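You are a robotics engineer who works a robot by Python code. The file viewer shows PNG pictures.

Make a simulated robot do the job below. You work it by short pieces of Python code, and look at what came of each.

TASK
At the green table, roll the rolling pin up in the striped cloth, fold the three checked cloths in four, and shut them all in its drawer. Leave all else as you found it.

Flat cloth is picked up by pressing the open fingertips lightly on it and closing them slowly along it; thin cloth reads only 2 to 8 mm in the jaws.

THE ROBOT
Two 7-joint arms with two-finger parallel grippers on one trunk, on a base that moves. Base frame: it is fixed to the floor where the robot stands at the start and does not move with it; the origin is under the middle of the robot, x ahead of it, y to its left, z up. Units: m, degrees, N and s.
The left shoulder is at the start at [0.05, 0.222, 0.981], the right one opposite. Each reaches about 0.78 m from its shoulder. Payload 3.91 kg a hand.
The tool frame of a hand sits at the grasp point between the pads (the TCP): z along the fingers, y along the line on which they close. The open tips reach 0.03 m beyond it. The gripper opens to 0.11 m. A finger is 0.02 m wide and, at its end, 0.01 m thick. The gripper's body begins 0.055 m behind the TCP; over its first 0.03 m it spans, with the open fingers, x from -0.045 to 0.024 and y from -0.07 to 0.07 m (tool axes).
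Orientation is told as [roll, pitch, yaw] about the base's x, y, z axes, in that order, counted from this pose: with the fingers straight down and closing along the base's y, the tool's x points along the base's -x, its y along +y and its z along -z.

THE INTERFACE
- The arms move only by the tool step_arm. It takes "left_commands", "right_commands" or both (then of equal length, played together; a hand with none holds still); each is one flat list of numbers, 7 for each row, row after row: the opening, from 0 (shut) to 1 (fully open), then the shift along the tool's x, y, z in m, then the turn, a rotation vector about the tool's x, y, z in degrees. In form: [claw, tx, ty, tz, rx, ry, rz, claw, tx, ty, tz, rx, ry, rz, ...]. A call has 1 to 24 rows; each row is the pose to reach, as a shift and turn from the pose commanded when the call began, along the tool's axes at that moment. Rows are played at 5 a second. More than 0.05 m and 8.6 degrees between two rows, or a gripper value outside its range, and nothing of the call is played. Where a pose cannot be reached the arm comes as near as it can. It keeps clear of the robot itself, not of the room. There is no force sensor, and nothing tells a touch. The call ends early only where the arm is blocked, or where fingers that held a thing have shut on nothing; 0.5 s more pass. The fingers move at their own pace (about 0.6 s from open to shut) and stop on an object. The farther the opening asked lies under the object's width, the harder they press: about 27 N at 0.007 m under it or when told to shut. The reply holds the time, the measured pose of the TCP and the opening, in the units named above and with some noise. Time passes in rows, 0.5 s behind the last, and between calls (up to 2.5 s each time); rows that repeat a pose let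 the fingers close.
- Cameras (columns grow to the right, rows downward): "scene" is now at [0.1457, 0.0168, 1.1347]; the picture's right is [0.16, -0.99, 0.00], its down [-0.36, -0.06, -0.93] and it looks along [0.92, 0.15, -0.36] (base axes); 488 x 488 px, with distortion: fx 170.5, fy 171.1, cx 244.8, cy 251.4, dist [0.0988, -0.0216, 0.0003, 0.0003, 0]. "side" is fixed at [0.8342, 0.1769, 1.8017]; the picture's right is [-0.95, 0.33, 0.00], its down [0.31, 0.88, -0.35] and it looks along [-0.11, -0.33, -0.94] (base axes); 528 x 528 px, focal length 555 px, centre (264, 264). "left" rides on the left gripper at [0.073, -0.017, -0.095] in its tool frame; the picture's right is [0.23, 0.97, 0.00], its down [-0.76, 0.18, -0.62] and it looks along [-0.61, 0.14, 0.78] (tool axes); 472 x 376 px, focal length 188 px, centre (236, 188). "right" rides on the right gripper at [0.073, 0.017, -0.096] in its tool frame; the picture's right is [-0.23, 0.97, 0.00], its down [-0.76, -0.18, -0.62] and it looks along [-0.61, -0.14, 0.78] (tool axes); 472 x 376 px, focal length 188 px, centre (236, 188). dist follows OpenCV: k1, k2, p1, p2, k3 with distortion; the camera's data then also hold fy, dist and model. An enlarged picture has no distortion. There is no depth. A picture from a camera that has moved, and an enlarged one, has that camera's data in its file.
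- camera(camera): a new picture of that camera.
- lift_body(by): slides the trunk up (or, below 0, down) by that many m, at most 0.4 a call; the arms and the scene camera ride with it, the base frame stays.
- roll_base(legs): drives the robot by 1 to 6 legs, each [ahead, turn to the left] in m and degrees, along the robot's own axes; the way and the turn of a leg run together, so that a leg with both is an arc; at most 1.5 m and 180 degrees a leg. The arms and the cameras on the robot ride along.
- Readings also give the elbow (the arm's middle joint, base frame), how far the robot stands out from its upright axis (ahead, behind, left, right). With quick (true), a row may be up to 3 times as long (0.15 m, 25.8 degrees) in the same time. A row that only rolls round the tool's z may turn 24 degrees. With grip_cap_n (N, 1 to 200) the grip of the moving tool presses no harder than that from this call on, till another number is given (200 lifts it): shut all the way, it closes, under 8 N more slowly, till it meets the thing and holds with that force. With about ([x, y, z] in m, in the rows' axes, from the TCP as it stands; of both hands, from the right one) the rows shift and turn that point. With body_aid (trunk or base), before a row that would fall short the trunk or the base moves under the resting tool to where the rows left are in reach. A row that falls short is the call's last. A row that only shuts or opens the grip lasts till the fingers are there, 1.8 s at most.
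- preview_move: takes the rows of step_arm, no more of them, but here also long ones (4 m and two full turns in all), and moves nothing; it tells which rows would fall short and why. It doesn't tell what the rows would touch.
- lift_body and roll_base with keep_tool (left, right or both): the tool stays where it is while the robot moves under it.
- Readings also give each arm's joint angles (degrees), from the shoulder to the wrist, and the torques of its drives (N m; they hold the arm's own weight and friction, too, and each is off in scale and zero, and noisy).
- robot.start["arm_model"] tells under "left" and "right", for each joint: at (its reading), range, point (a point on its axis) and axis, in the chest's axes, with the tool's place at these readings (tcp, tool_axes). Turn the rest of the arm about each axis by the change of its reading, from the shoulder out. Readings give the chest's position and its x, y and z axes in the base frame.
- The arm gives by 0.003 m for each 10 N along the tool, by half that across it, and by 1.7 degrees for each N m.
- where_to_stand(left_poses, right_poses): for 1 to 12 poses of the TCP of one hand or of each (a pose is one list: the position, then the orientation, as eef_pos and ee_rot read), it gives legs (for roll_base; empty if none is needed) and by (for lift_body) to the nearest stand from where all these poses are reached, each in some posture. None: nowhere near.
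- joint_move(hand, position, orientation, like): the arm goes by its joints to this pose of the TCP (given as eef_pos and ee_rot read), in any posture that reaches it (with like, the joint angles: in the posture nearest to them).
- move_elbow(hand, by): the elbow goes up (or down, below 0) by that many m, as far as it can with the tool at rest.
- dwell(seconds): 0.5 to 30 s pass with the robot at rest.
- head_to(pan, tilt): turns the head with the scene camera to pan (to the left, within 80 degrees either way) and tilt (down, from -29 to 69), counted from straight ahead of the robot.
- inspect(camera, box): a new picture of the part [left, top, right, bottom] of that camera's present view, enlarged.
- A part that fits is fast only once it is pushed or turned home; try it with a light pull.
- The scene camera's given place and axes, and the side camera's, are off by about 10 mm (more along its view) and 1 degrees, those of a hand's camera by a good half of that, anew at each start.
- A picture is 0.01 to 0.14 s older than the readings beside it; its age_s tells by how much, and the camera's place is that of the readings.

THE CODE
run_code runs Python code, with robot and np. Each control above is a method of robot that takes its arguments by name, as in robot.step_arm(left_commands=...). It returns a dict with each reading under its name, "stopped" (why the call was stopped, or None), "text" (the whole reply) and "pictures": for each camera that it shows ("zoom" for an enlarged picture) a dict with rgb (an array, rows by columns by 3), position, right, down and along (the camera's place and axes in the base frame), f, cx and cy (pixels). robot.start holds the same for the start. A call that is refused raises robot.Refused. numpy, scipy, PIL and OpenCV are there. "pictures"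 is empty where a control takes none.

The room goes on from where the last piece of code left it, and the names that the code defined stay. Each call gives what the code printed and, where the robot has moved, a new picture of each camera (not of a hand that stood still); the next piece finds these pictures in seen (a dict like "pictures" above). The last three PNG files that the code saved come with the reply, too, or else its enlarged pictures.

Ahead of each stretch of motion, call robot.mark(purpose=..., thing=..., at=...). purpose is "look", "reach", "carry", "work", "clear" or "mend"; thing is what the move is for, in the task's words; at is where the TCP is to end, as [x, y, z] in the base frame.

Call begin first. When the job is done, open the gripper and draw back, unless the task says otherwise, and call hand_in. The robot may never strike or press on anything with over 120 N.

Request:
begin()

```text
The code runs in /workdir/runs/start0.
t: 0.0
left_eef_pos: [0.4553, 0.1488, 0.9771]
left_ee_rot: [0.0, 0.0, 0.0]
left_grip_width: 0.1102
left_joint angles: [122.2, 32.7, -101.0, 87.1, -63.5, 98.3, -126.3]
left_joint torques: [11.6, -1.68, 4.63, -1.86, 0.0, -0.05, -0.1]
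left_elbow: [0.273, 0.367, 1.117]
right_eef_pos: [0.3594, -0.1839, 1.0741]
right_ee_rot: [0.1, 0.0, 0.0]
right_grip_width: 0.1102
right_joint angles: [152.8, 38.0, -118.1, 96.1, -42.3, 100.9, -129.5]
right_joint torques: [9.13, -2.85, 3.89, -4.04, 0.06, 0.05, 0.07]
right_elbow: [0.171, -0.391, 1.195]
trunk travel left (down, up): [-0.223, 0.26]
robot x, y, heading: [-0.0028, -0.0008, 0.1]
stands out: [0.5, 0.29, 0.43, 0.46]
chest position: [0.0, -0.0, 0.9807]
chest axes: [[1.0, 0.0, 0.0], [0.0, 1.0, 0.0], [0.0, 0.0, 1.0]]
head pan, tilt: [9.0, 21.1]
at 0 s; pictures: scene, right, left, side
```

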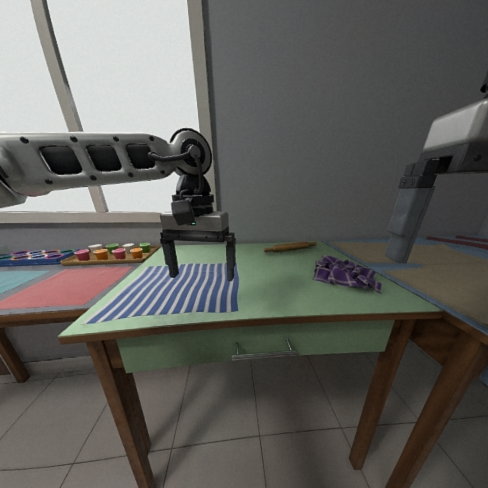

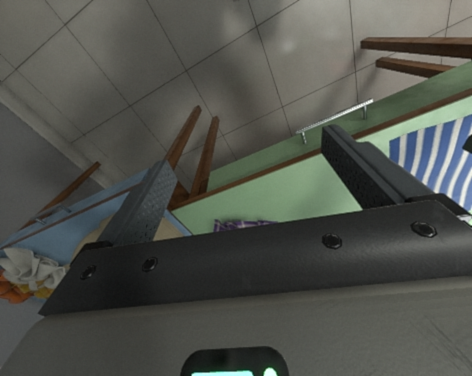

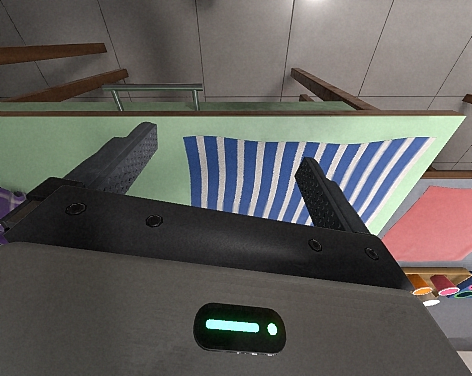

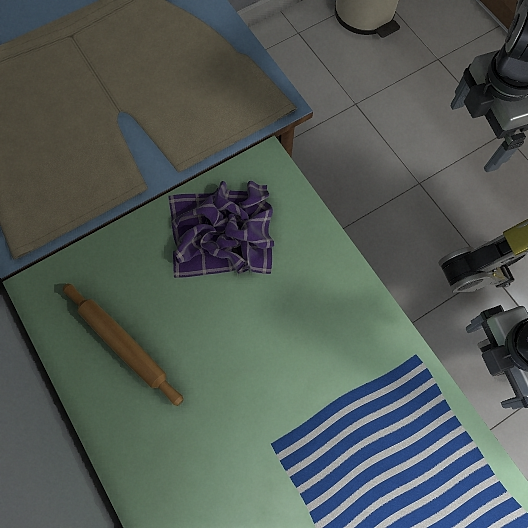

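```python
print(robot.start.keys())
print(robot.start['arm_model'])
for k,p in robot.start['pictures'].items():
    print(k,{a:(b if a!='rgb' else b.shape) for a,b in p.items()})
r=robot.inspect(camera='side',box=[150,160,300,310])
z1=r['pictures']['zoom']
r=robot.inspect(camera='scene',box=[290,230,410,320])
z2=r['pictures']['zoom']
r=robot.inspect(camera='scene',box=[50,220,450,420])
z3=r['pictures']['zoom']
print({a:(b if a!='rgb' else b.shape) for a,b in z3.items()})
```

```text
dict_keys(['stopped', 'text', 't', 'left_eef_pos', 'left_ee_rot', 'left_grip_width', 'left_joint angles', 'left_joint torques', 'left_elbow', 'right_eef_pos', 'right_ee_rot', 'right_grip_width', 'right_joint angles', 'right_joint torques', 'right_elbow', 'trunk travel left (down, up)', 'robot x, y, heading', 'stands out', 'chest position', 'chest axes', 'head pan, tilt', 'pictures', 'arm_model'])
{'left': {'at': [122.24, 32.72, -101.02, 87.06, -63.47, 98.32, -126.33], 'range': [[-66.0, 170.0], [-23.0, 147.0], [-147.0, 147.0], [2.0, 144.0], [-164.0, 164.0], [-115.0, 115.0], [-172.0, 172.0]], 'point': [[0.05, 0.1578, 0.0], [0.05, 0.2222, 0.0], [0.1135, 0.2705, 0.0401], [0.2728, 0.3666, 0.136], [0.3405, 0.3048, 0.1581], [0.4553, 0.1487, 0.1864], [0.4553, 0.1487, 0.1314]], 'axis': [[0.0, -1.0, 0.0], [-0.5335, 0.0, 0.8458], [-0.7116, -0.5405, -0.4488], [0.4362, 0.1608, -0.8853], [-0.5865, 0.797, -0.1442], [0.8054, 0.5927, 0.0], [0.0003, -0.0004, 1.0]], 'slides': [False, False, False, False, False, False, False], 'tcp': [0.4553, 0.1488, -0.0036], 'tool_axes': [[-1.0, -0.0003, 0.0003], [-0.0003, 1.0, 0.0004], [-0.0003, 0.0004, -1.0]]}, 'right': {'at': [152.8, 37.96, -118.15, 96.14, -42.32, 100.89, -129.53], 'range': [[-66.0, 170.0], [-23.0, 147.0], [-147.0, 147.0], [2.0, 144.0], [-164.0, 164.0], [-115.0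, 115.0], [-172.0, 172.0]], 'point': [[0.05, -0.1578, 0.0], [0.05, -0.2222, 0.0], [0.0822, -0.2772, 0.0626], [0.1706, -0.3914, 0.214], [0.2368, -0.3324, 0.2461], [0.3592, -0.1841, 0.2833], [0.3593, -0.1841, 0.2283]], 'axis': [[0.0, -1.0, 0.0], [0.8894, 0.0, -0.4571], [0.3604, -0.6151, 0.7013], [-0.6516, 0.3719, 0.6611], [0.6251, 0.757, 0.1903], [-0.7711, 0.6367, 0.0003], [0.0006, 0.0012, -1.0]], 'slides': [False, False, False, False, False, False, False], 'tcp': [0.3593, -0.1839, 0.0933], 'tool_axes': [[-1.0, 0.0003, -0.0006], [0.0003, 1.0, 0.0012], [0.0006, 0.0012, -1.0]]}}
scene {'position': array([0.1457, 0.0168, 1.1347]), 'right': array([ 0.1568, -0.9876,  0.    ]), 'down': array([-0.356 , -0.0565, -0.9328]), 'along': array([ 0.9212,  0.1463, -0.3604]), 'f': 170.5, 'cx': 244.8, 'cy': 251.4, 'fy': 171.1, 'dist': array([ 0.0988, -0.0216,  0.0003,  0.0003,  0.    ]), 'model': 'radial', 'age_s': 0.102, 'rgb': (488, 488, 3)}
right {'position': array([ 0.287 , -0.1669,  1.1695]), 'right': array([0.2273, 0.9738, 0.0011]), 'down': array([ 0.7616, -0.1785,  0.6231]), 'along': array([ 0.607 , -0.1407, -0.7821]), 'f': 187.8, 'cx': 236.0, 'cy': 188.0, 'age_s': 0.097, 'rgb': (376, 472, 3)}
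left {'position': array([0.3818, 0.1309, 1.0722]), 'right': array([-2.275e-01,  9.738e-01,  7.000e-04]), 'down': array([0.762 , 0.1776, 0.6228]), 'along': array([ 0.6063,  0.1422, -0.7825]), 'f': 187.8, 'cx': 236.0, 'cy': 188.0, 'age_s': 0.104, 'rgb': (376, 472, 3)}
side {'position': array([0.8342, 0.1769, 1.8017]), 'right': array([-0.9451,  0.3268,  0.    ]), 'down': array([ 0.3059,  0.8849, -0.3513]), 'along': array([-0.1148, -0.332 , -0.9363]), 'f': 555.3, 'cx': 264.0, 'cy': 264.0, 'age_s': 0.121, 'rgb': (528, 528, 3)}
{'position': array([0.1457, 0.0168, 1.1347]), 'right': array([ 0.1568, -0.9876,  0.    ]), 'down': array([-0.356 , -0.0565, -0.9328]), 'along': array([ 0.9212,  0.1463, -0.3604]), 'f': 226.2, 'cx': 238.4, 'cy': 173.3, 'age_s': 0.102, 'rgb': (488, 488, 3)}
at 0 s; pictures: 002_zoom.png, 003_zoom.png, 004_zoom.png
```

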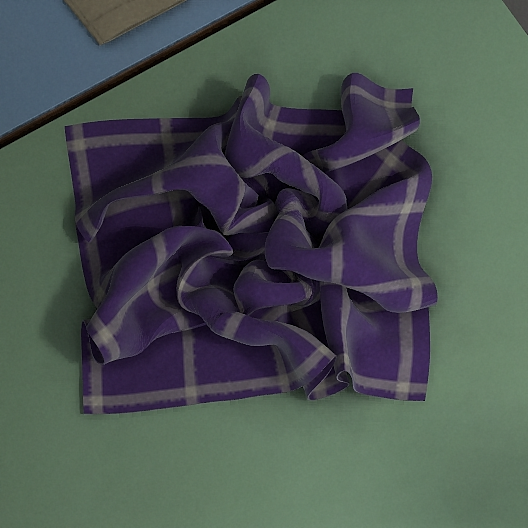

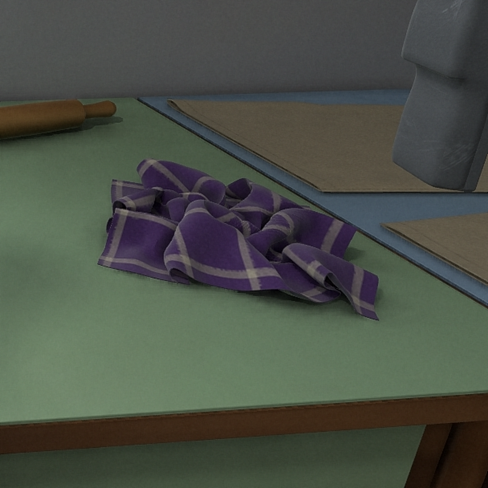

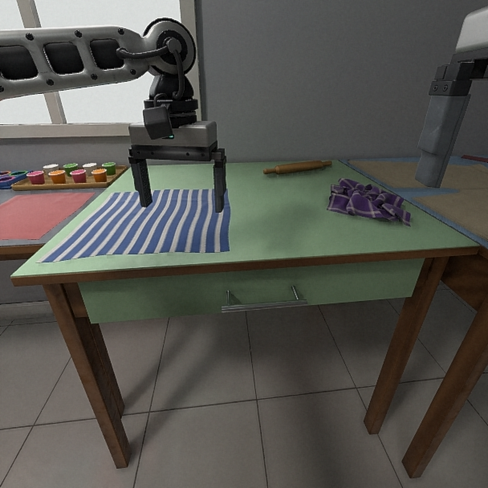

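```python
import numpy as np, cv2
from PIL import Image, ImageDraw
from scipy.spatial.transform import Rotation as Rot
np.set_printoptions(precision=4,suppress=True)
def ray(p,u,v):
    fy=p.get('fy',p['f'])
    if 'dist' in p and p['dist'] is not None:
        K=np.array([[p['f'],0,p['cx']],[0,fy,p['cy']],[0,0,1]])
        xy=cv2.undistortPointsIter(np.array([[[u,v]]],float),K,np.array(p['dist'],float),None,None,(3,100,1e-9))[0,0]
        x,y=xy
    else:
        x=(u-p['cx'])/p['f'];y=(v-p['cy'])/fy
    d=np.array(p['right'])*x+np.array(p['down'])*y+np.array(p['along'])
    return np.array(p['position'],float),d/np.linalg.norm(d)
def hit(p,u,v,z):
    o,d=ray(p,u,v); return o+d*(z-o[2])/d[2]
def proj(p,X):
    X=np.array(X,float)-np.array(p['position'])
    c=np.array([X@p['right'],X@p['down'],X@p['along']])
    x,y=c[0]/c[2],c[1]/c[2]
    if 'dist' in p and p['dist'] is not None:
        k1,k2,p1,p2,k3=p['dist'];r2=x*x+y*y;s=1+k1*r2+k2*r2*r2+k3*r2**3
        x,y=x*s+2*p1*x*y+p2*(r2+2*x*x),y*s+p1*(r2+2*y*y)+2*p2*x*y
    return np.array([p['cx']+p['f']*x,p['cy']+p.get('fy',p['f'])*y])
def tri(*obs):
    A=np.zeros((3,3));b=np.zeros(3);rs=[]
    for p,u,v in obs:
        o,d=ray(p,u,v);M=np.eye(3)-np.outer(d,d);A+=M;b+=M@o;rs.append((o,M))
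    X=np.linalg.solve(A,b)
    return X,[round(float(np.linalg.norm(M@(X-o))),4) for o,M in rs]
def save(p,name,s=2):
    im=Image.fromarray(p['rgb'] if isinstance(p,dict) else p); im=im.resize((im.width*s,im.height*s),Image.LANCZOS); im.save(name)
def zoom(cam,box):
    return robot.inspect(camera=cam,box=box)['pictures']['zoom']
S0=robot.start['pictures']
save(S0['side'],'a.png');save(S0['left'],'b.png');save(z3,'c.png')
```

```text
at 0 s; pictures: a.png, b.png, c.png
```

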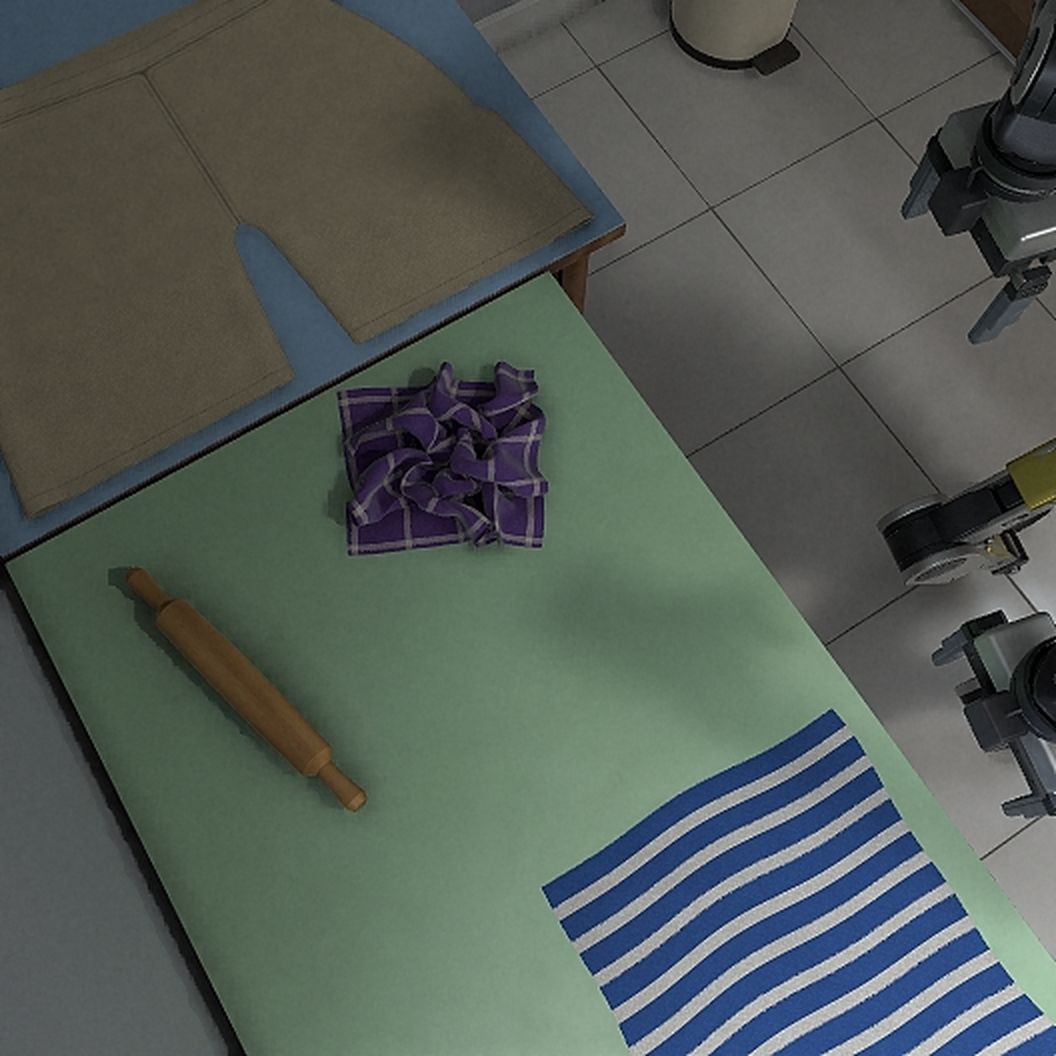

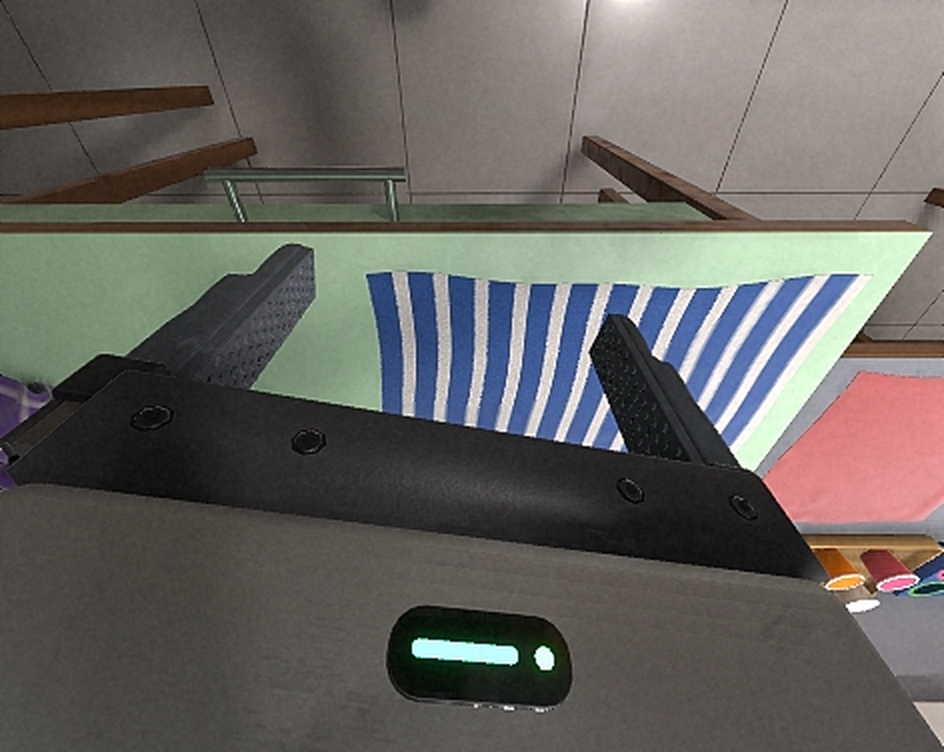

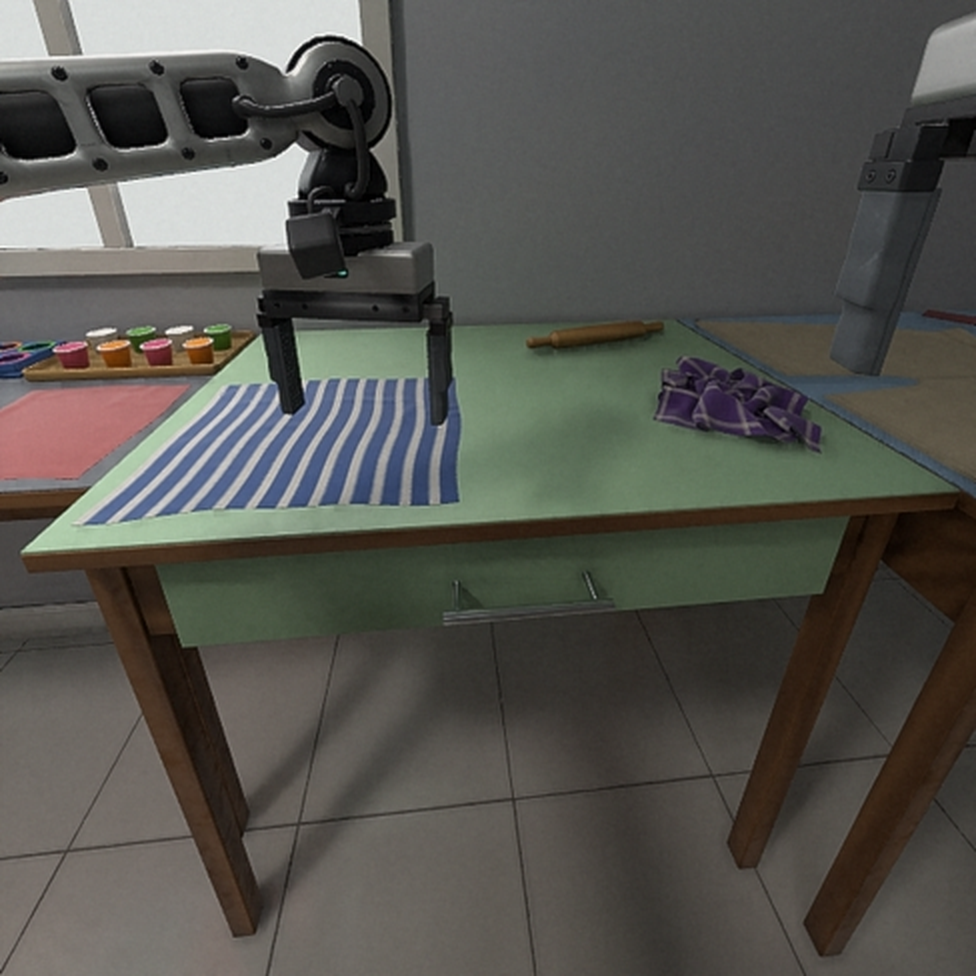

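```python
sd=S0['side'];lf=S0['left'];rt=S0['right']
h=lambda p,u,v:(p,u/2,v/2)
print('stripe near right',tri(h(sd,833,709),h(z3,459,501),h(lf,367,274)))
print('stripe near right',tri(h(sd,833,709),h(z3,459,501)),tri(h(sd,833,709),h(lf,367,274)))
print('stripe far right',tri(h(sd,542,887),h(z3,455,378)))
print('stripe near left',tri(h(z3,73,525),h(lf,872,275)))
print('table near left',tri(h(z3,22,552),h(lf,932,232)))
print('table near right',tri(h(z3,962,493),h(sd,549,272)))
print('table far right',tri(h(z3,677,320),h(sd,6,565)))
print('pin L',tri(h(z3,527,343),h(sd,360,805)))
print('pin R',tri(h(z3,663,326),h(sd,133,572)))
print('handle L',tri(h(z3,443,619),h(lf,405,174),(rt,373,101)))
print('handle R',tri(h(z3,614,605),h(lf,205,175),(rt,297,132)))
a=zoom('scene',[200,300,340,390]);b=zoom('left',[80,50,260,150]);c=zoom('right',[270,70,410,170])
```

```text
stripe near right (array([0.5096, 0.0855, 0.8204]), [0.0067, 0.0079, 0.0052])
stripe near right (array([0.5128, 0.0867, 0.8221]), [0.0067, 0.0067]) (array([0.51  , 0.0802, 0.8085]), [0.0013, 0.0013])
stripe far right (array([0.8059, 0.1476, 0.8203]), [0.0101, 0.0101])
stripe near left (array([0.4248, 0.4487, 0.814 ]), [0.0065, 0.0065])
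table near left (array([0.39  , 0.463 , 0.8129]), [0.0064, 0.0064])
table near right (array([ 0.6037, -0.4247,  0.8244]), [0.0034, 0.0034])
table far right (array([ 1.1847, -0.2855,  0.8234]), [0.0075, 0.0075])
pin L (array([0.9308, 0.0372, 0.8425]), [0.0108, 0.0108])
pin R (array([ 1.0696, -0.2294,  0.8446]), [0.0091, 0.0091])
handle L (array([0.4531, 0.0958, 0.7347]), [0.0052, 0.0033, 0.0044])
handle R (array([ 0.4907, -0.0651,  0.7336]), [0.0018, 0.0005, 0.0014])
at 0 s; pictures: 005_zoom.png, 006_zoom.png, 007_zoom.png
```

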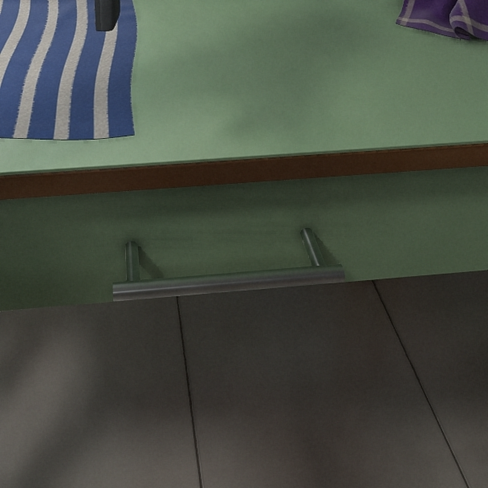

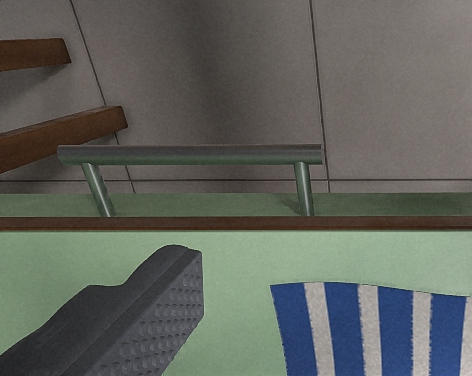

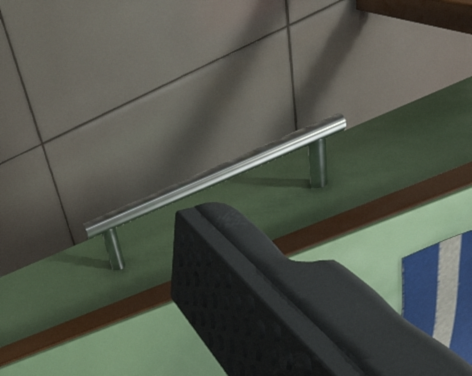

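```python
import time
a=zoom('side',[178,178,266,266]);save(a,'a.png')
robot.mark(purpose='look',thing='green table',at=[0.4553,0.1488,0.9771])
r=robot.head_to(pan=0,tilt=50)
print(r['text'])
print(robot.where_to_stand(right_poses=[[1.0,-0.096,0.85,0,0,27]])['text'])
```

```text
t: 1.3
left_eef_pos: [0.4553, 0.1488, 0.9771]
left_ee_rot: [0.0, 0.0, 0.0]
left_grip_width: 0.1102
left_joint angles: [122.2, 32.7, -101.0, 87.1, -63.5, 98.3, -126.3]
left_joint torques: [11.53, -1.79, 4.81, -1.91, 0.02, -0.07, -0.07]
left_elbow: [0.273, 0.367, 1.117]
right_eef_pos: [0.3594, -0.1839, 1.0741]
right_ee_rot: [0.1, 0.0, 0.0]
right_grip_width: 0.1102
right_joint angles: [152.8, 38.0, -118.1, 96.1, -42.3, 100.9, -129.5]
right_joint torques: [9.23, -2.87, 3.97, -3.8, 0.08, 0.04, 0.07]
right_elbow: [0.171, -0.391, 1.195]
trunk travel left (down, up): [-0.223, 0.26]
robot x, y, heading: [-0.0028, -0.0008, 0.1]
stands out: [0.5, 0.29, 0.43, 0.46]
chest position: [0.0, -0.0, 0.9807]
chest axes: [[1.0, 0.0, 0.0], [0.0, 1.0, 0.0], [0.0, 0.0, 1.0]]
head pan, tilt: [-0.1, 50.1]
legs: [[0.0, -26.6], [0.3354, 0.0], [0.0, 86.6]]
by: 0.0
at 1 s; pictures: scene, side, a.png
```

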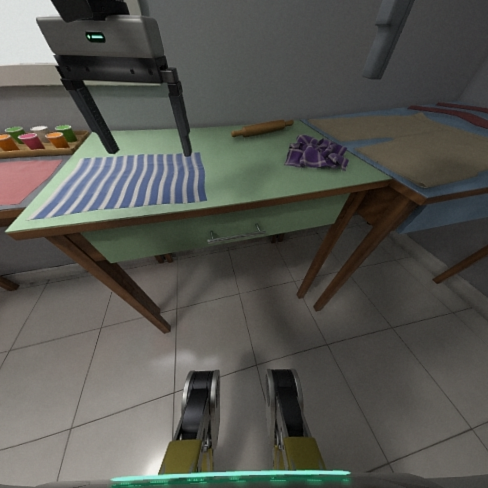

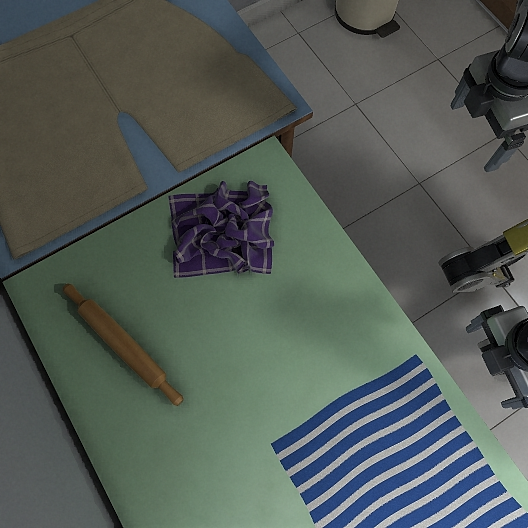

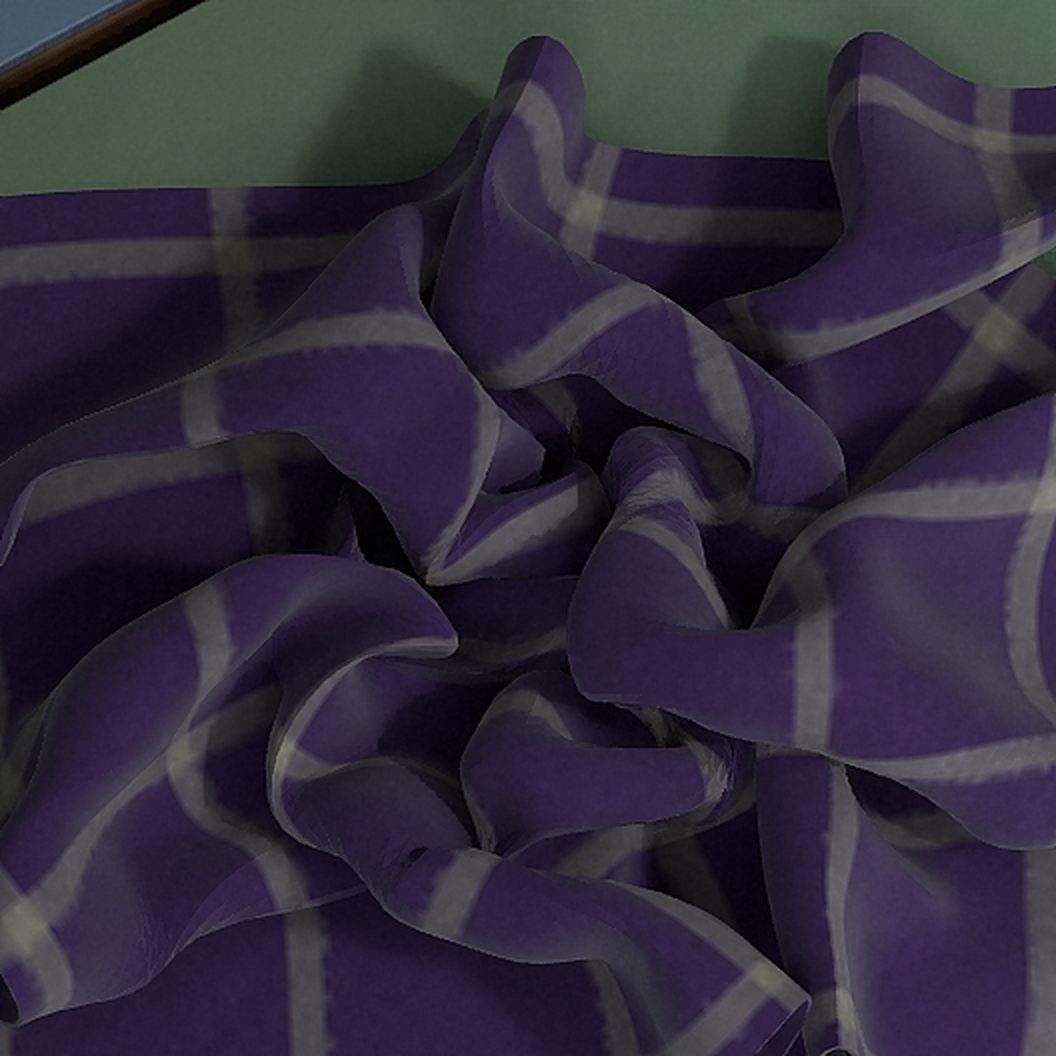

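```python
S1=seen['scene']
a=zoom('right',[0,200,120,320]);save(a,'a.png')
b=zoom('scene',[275,110,360,195]);save(b,'b.png')
c=zoom('scene',[300,60,488,248]);save(c,'c.png')
```

```text
at 1 s; pictures: a.png, b.png, c.png
```

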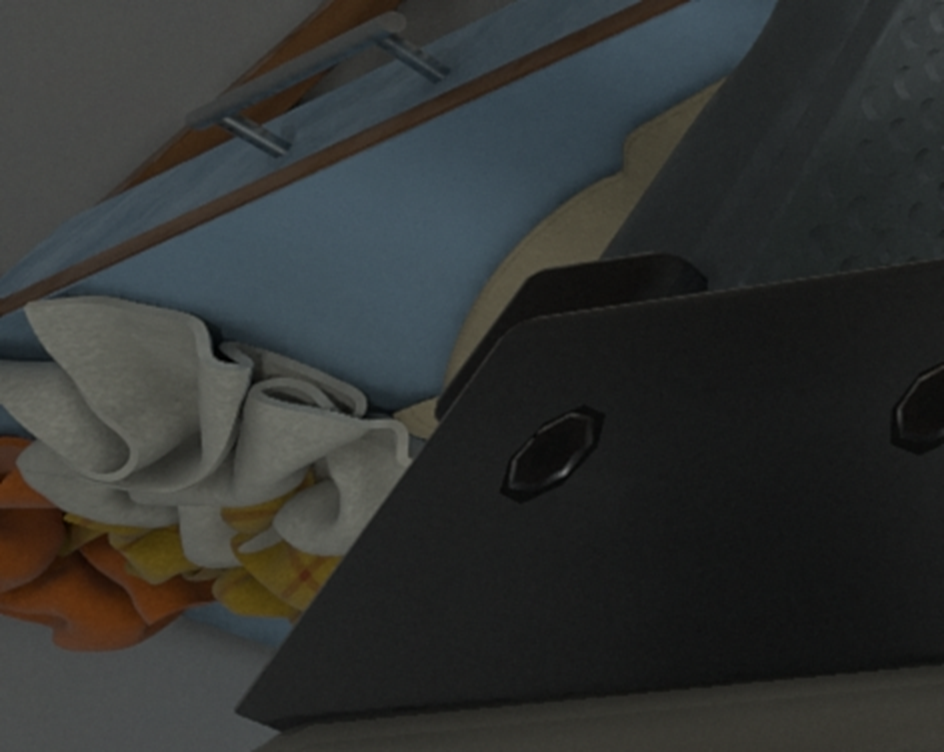

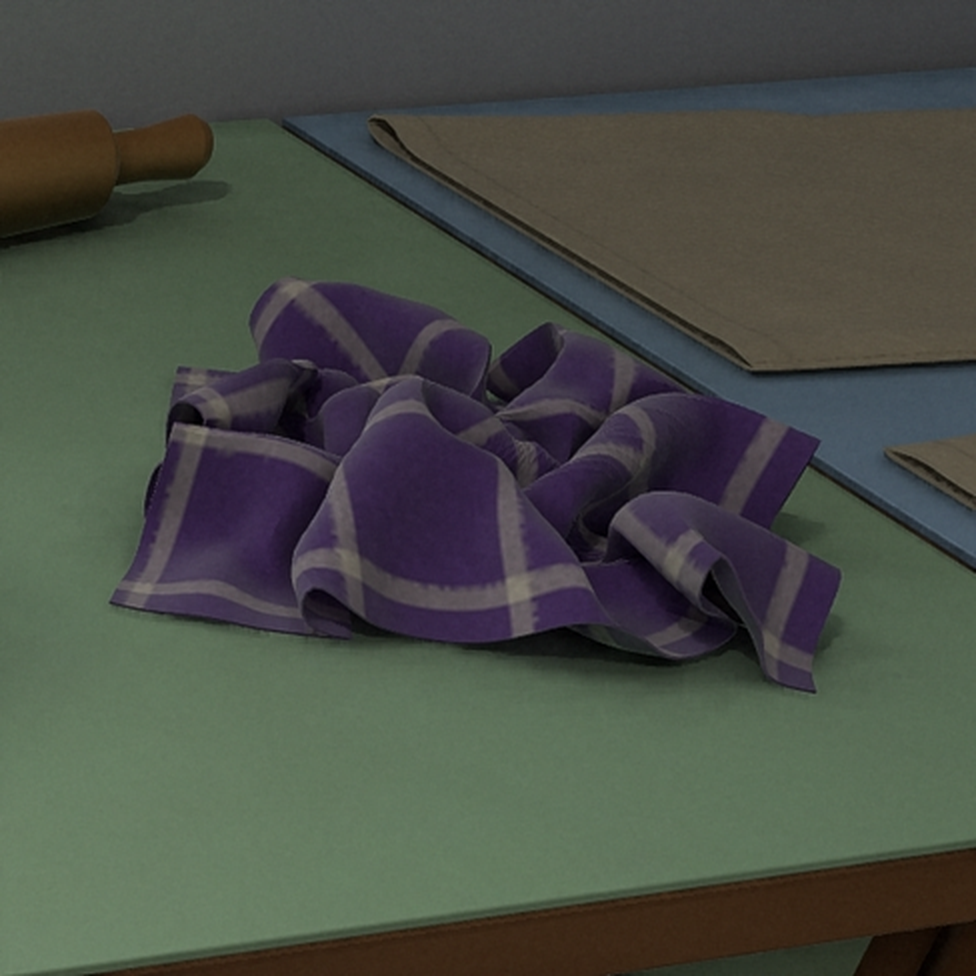

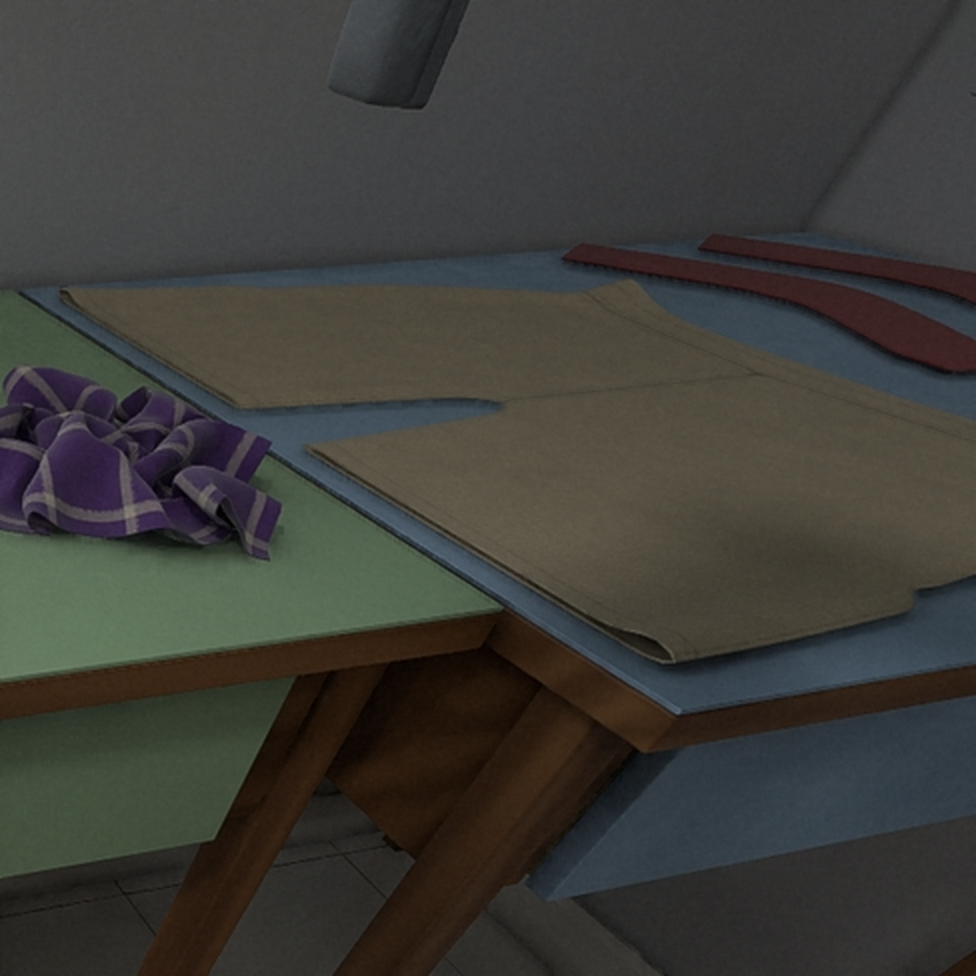

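```python
robot.mark(purpose='look',thing='the other checked cloths',at=[0.4553,0.1488,0.9771])
r=robot.head_to(pan=-65,tilt=25)
SR=r['pictures']['scene'];save(SR,'a.png')
b=zoom('scene',[60,160,260,360]);save(b,'b.png')
```

```text
Traceback (most recent call last):
  File "code6", line 4, in <module>
    SR=r['pictures']['scene'];save(SR,'a.png')
       ~~~~~~~~~~~~~^^^^^^^^^
KeyError: 'scene'
at 3 s; pictures: scene, side
```

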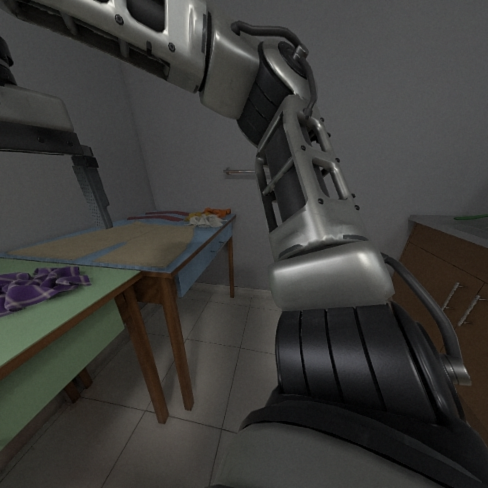

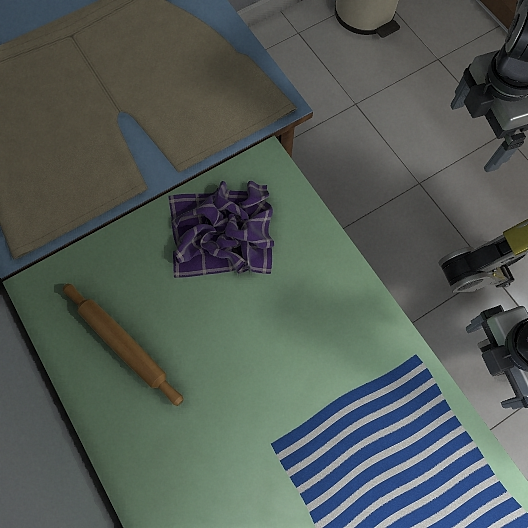

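```python
SR=seen['scene']
b=zoom('scene',[160,175,245,260]);save(b,'a.png')
b=zoom('scene',[390,170,488,268]);save(b,'b.png')
r=robot.head_to(pan=65,tilt=25)
c=zoom('scene',[0,120,300,420]);save(c,'c.png')
```

```text
at 6 s; pictures: scene, side, a.png, b.png, c.png
```

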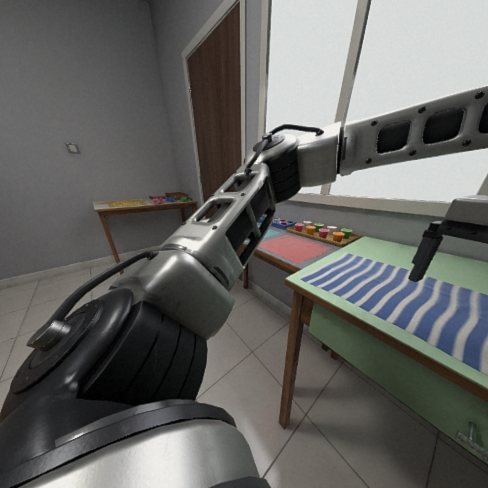

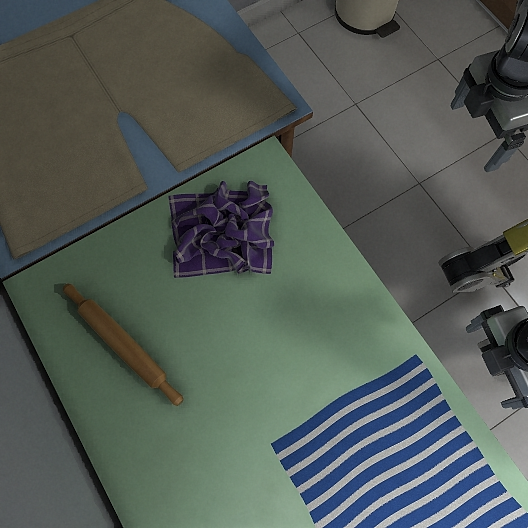

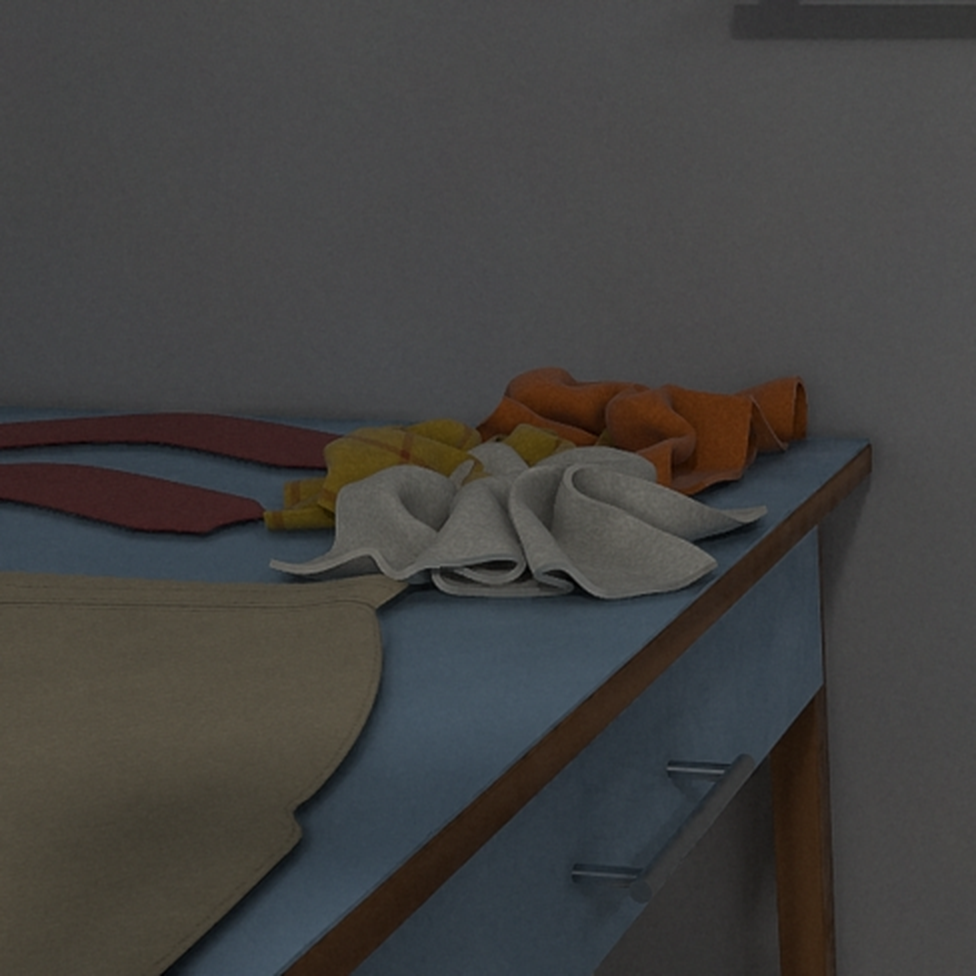

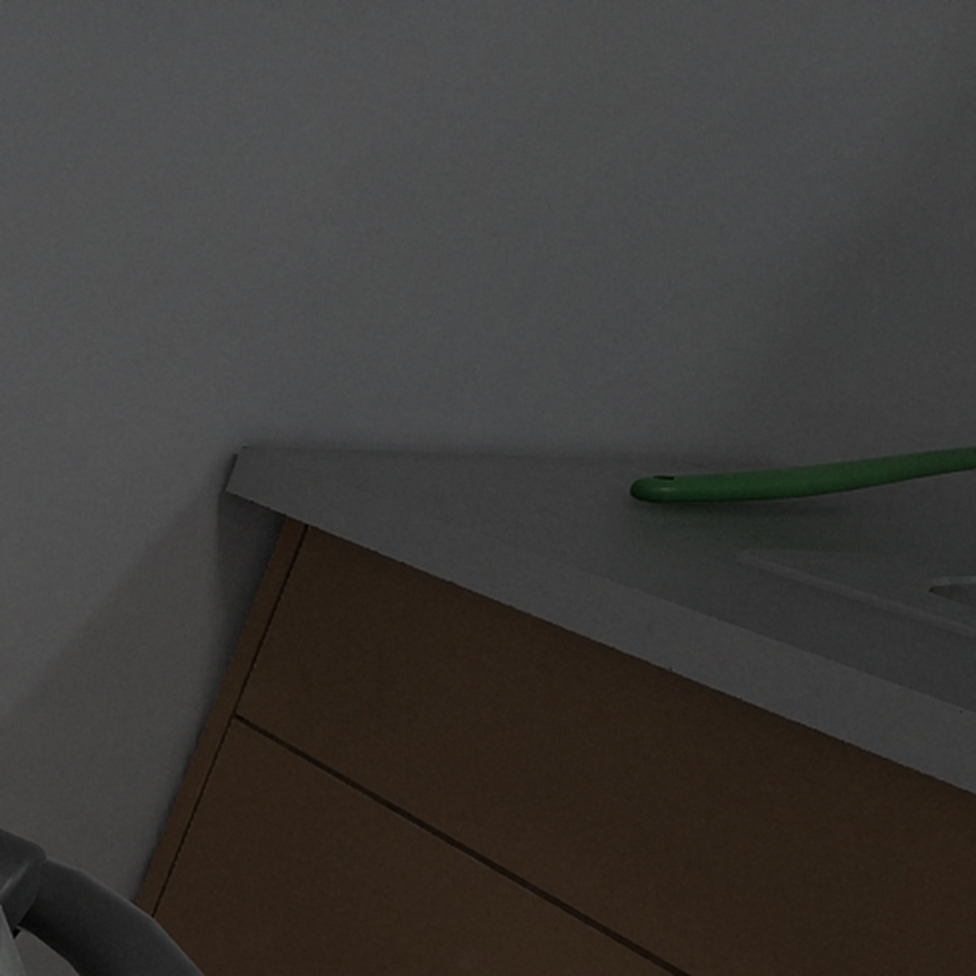

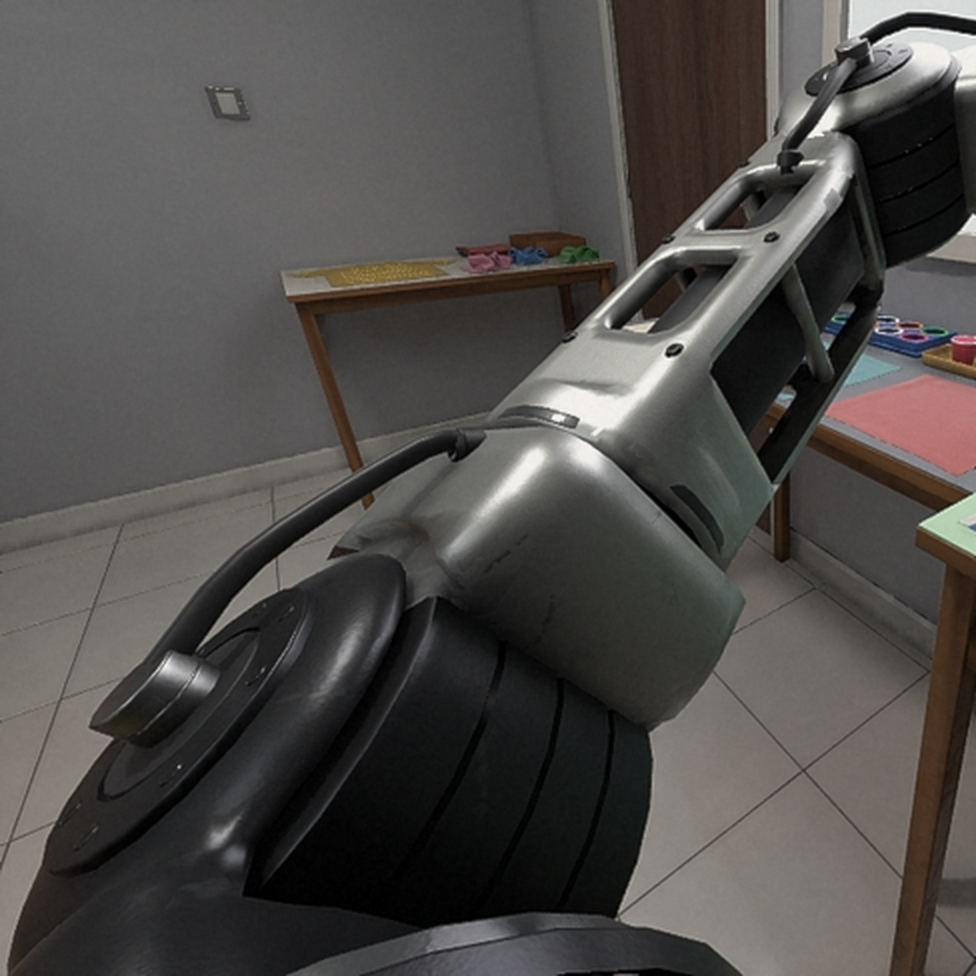

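```python
SL=seen['scene']
b=zoom('scene',[130,170,210,250]);save(b,'a.png')
b=zoom('scene',[85,170,165,250]);save(b,'b.png')
b=zoom('scene',[240,180,370,310]);save(b,'c.png')
```

```text
at 6 s; pictures: a.png, b.png, c.png
```

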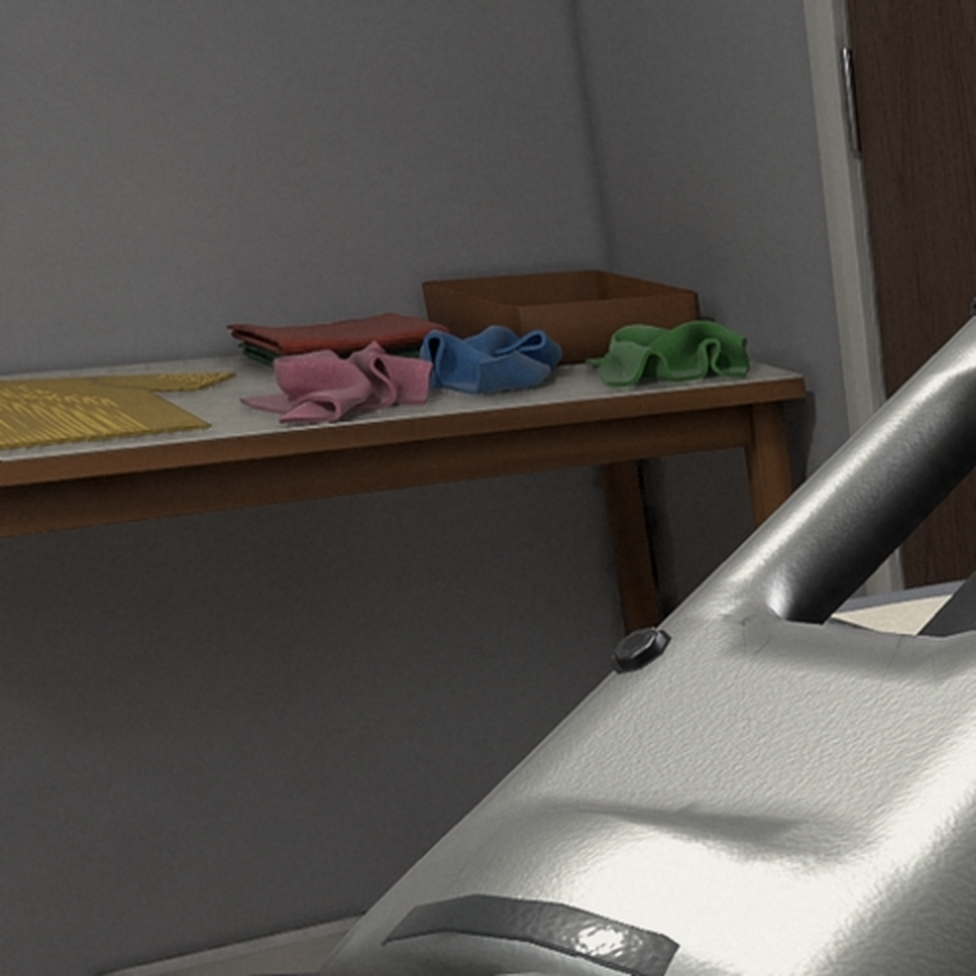

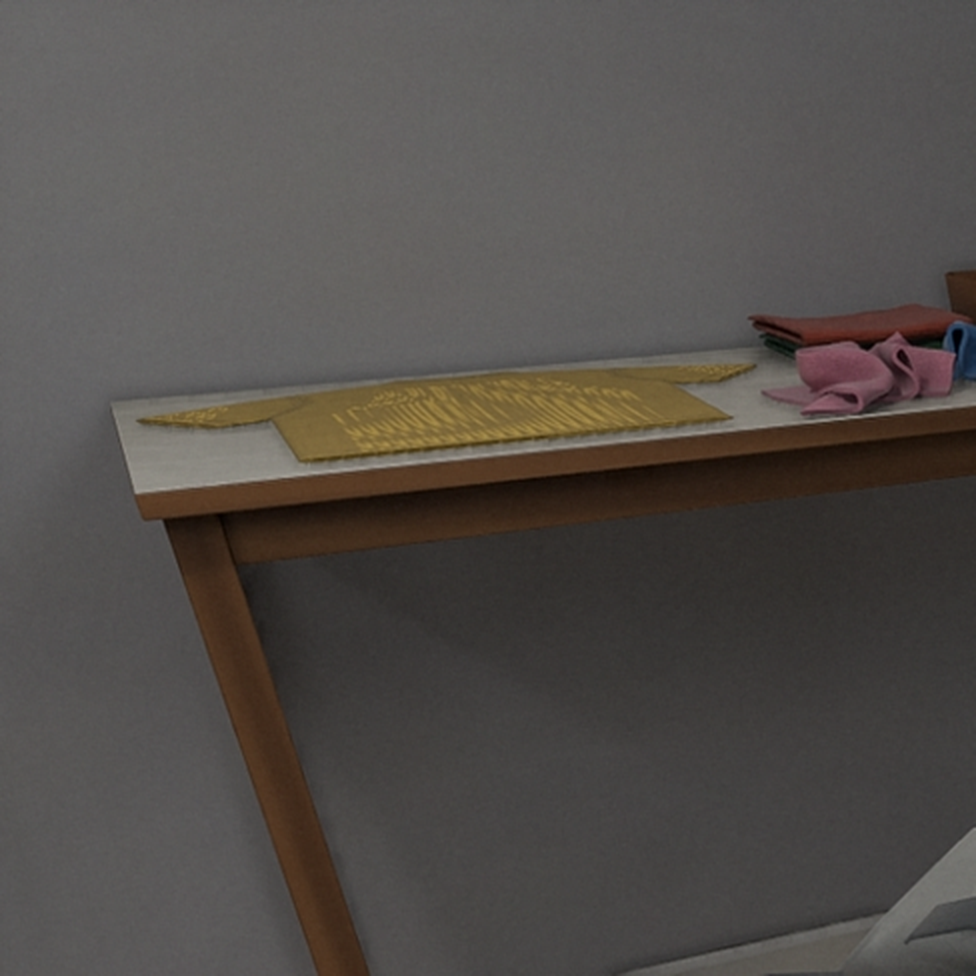

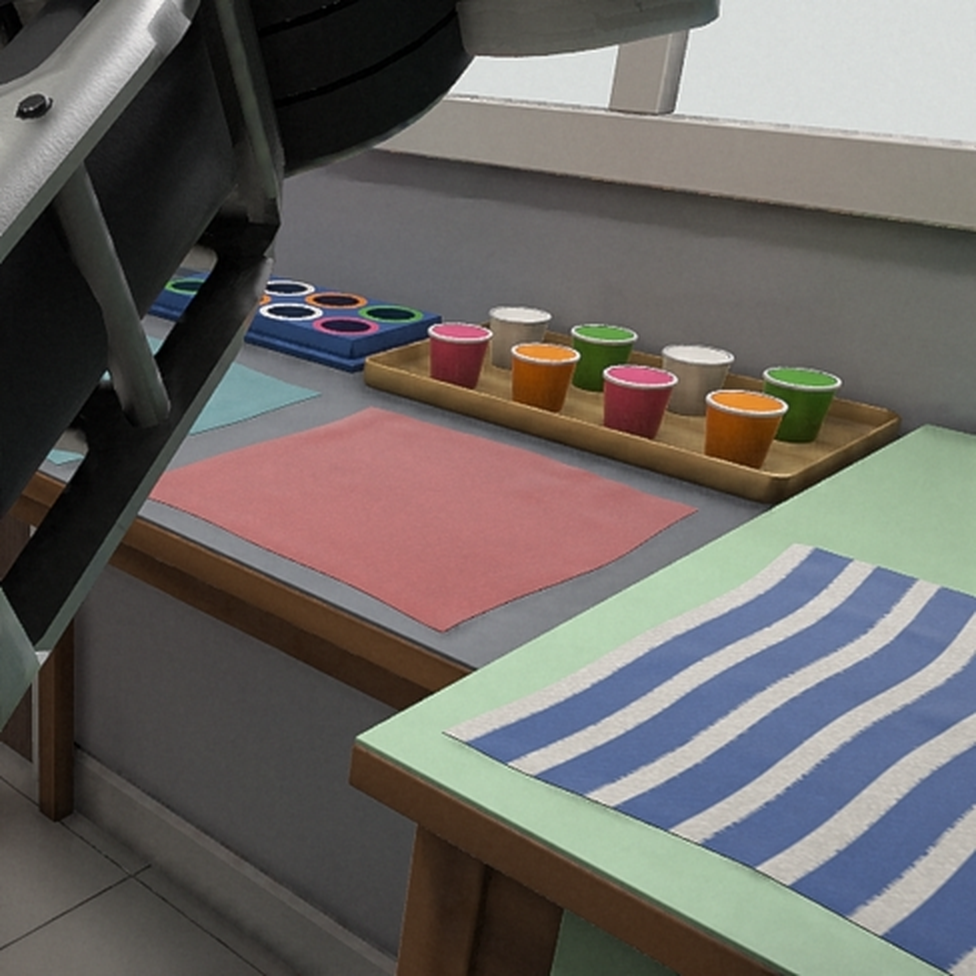

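```python
def Rtool(rpy):
    return Rot.from_euler('xyz',rpy,degrees=True).as_matrix()@np.diag([-1.,1,-1])
st=robot.start
def toolpts(r,hand,pts):
    return [np.array(r[hand+'_eef_pos'])+Rtool(r[hand+'_ee_rot'])@np.array(p) for p in pts]
def marks(p,pts,name,s=2,lab=None):
    im=Image.fromarray(p['rgb']);im=im.resize((im.width*s,im.height*s),Image.LANCZOS);d=ImageDraw.Draw(im)
    for i,X in enumerate(pts):
        u,v=proj(p,X)*s
        d.ellipse([u-3,v-3,u+3,v+3],outline=(255,0,0))
        d.text((u+5,v-5),str(i) if lab is None else lab[i],fill=(255,255,0))
    im.save(name)
tips=[[sx*.01,sy*y,.03] for sy in(-1,1) for y in (.055,.065) for sx in(-1,1)]
ZL=zoom('left',[110,90,350,210]);marks(ZL,toolpts(st,'left',tips),'a.png',3)
ZR=zoom('right',[120,90,370,210]);marks(ZR,toolpts(st,'right',tips),'b.png',3)
ZS=zoom('side',[428,80,528,180]);marks(ZS,toolpts(st,'right',tips),'c.png')
```

```text
at 6 s; pictures: a.png, b.png, c.png
```

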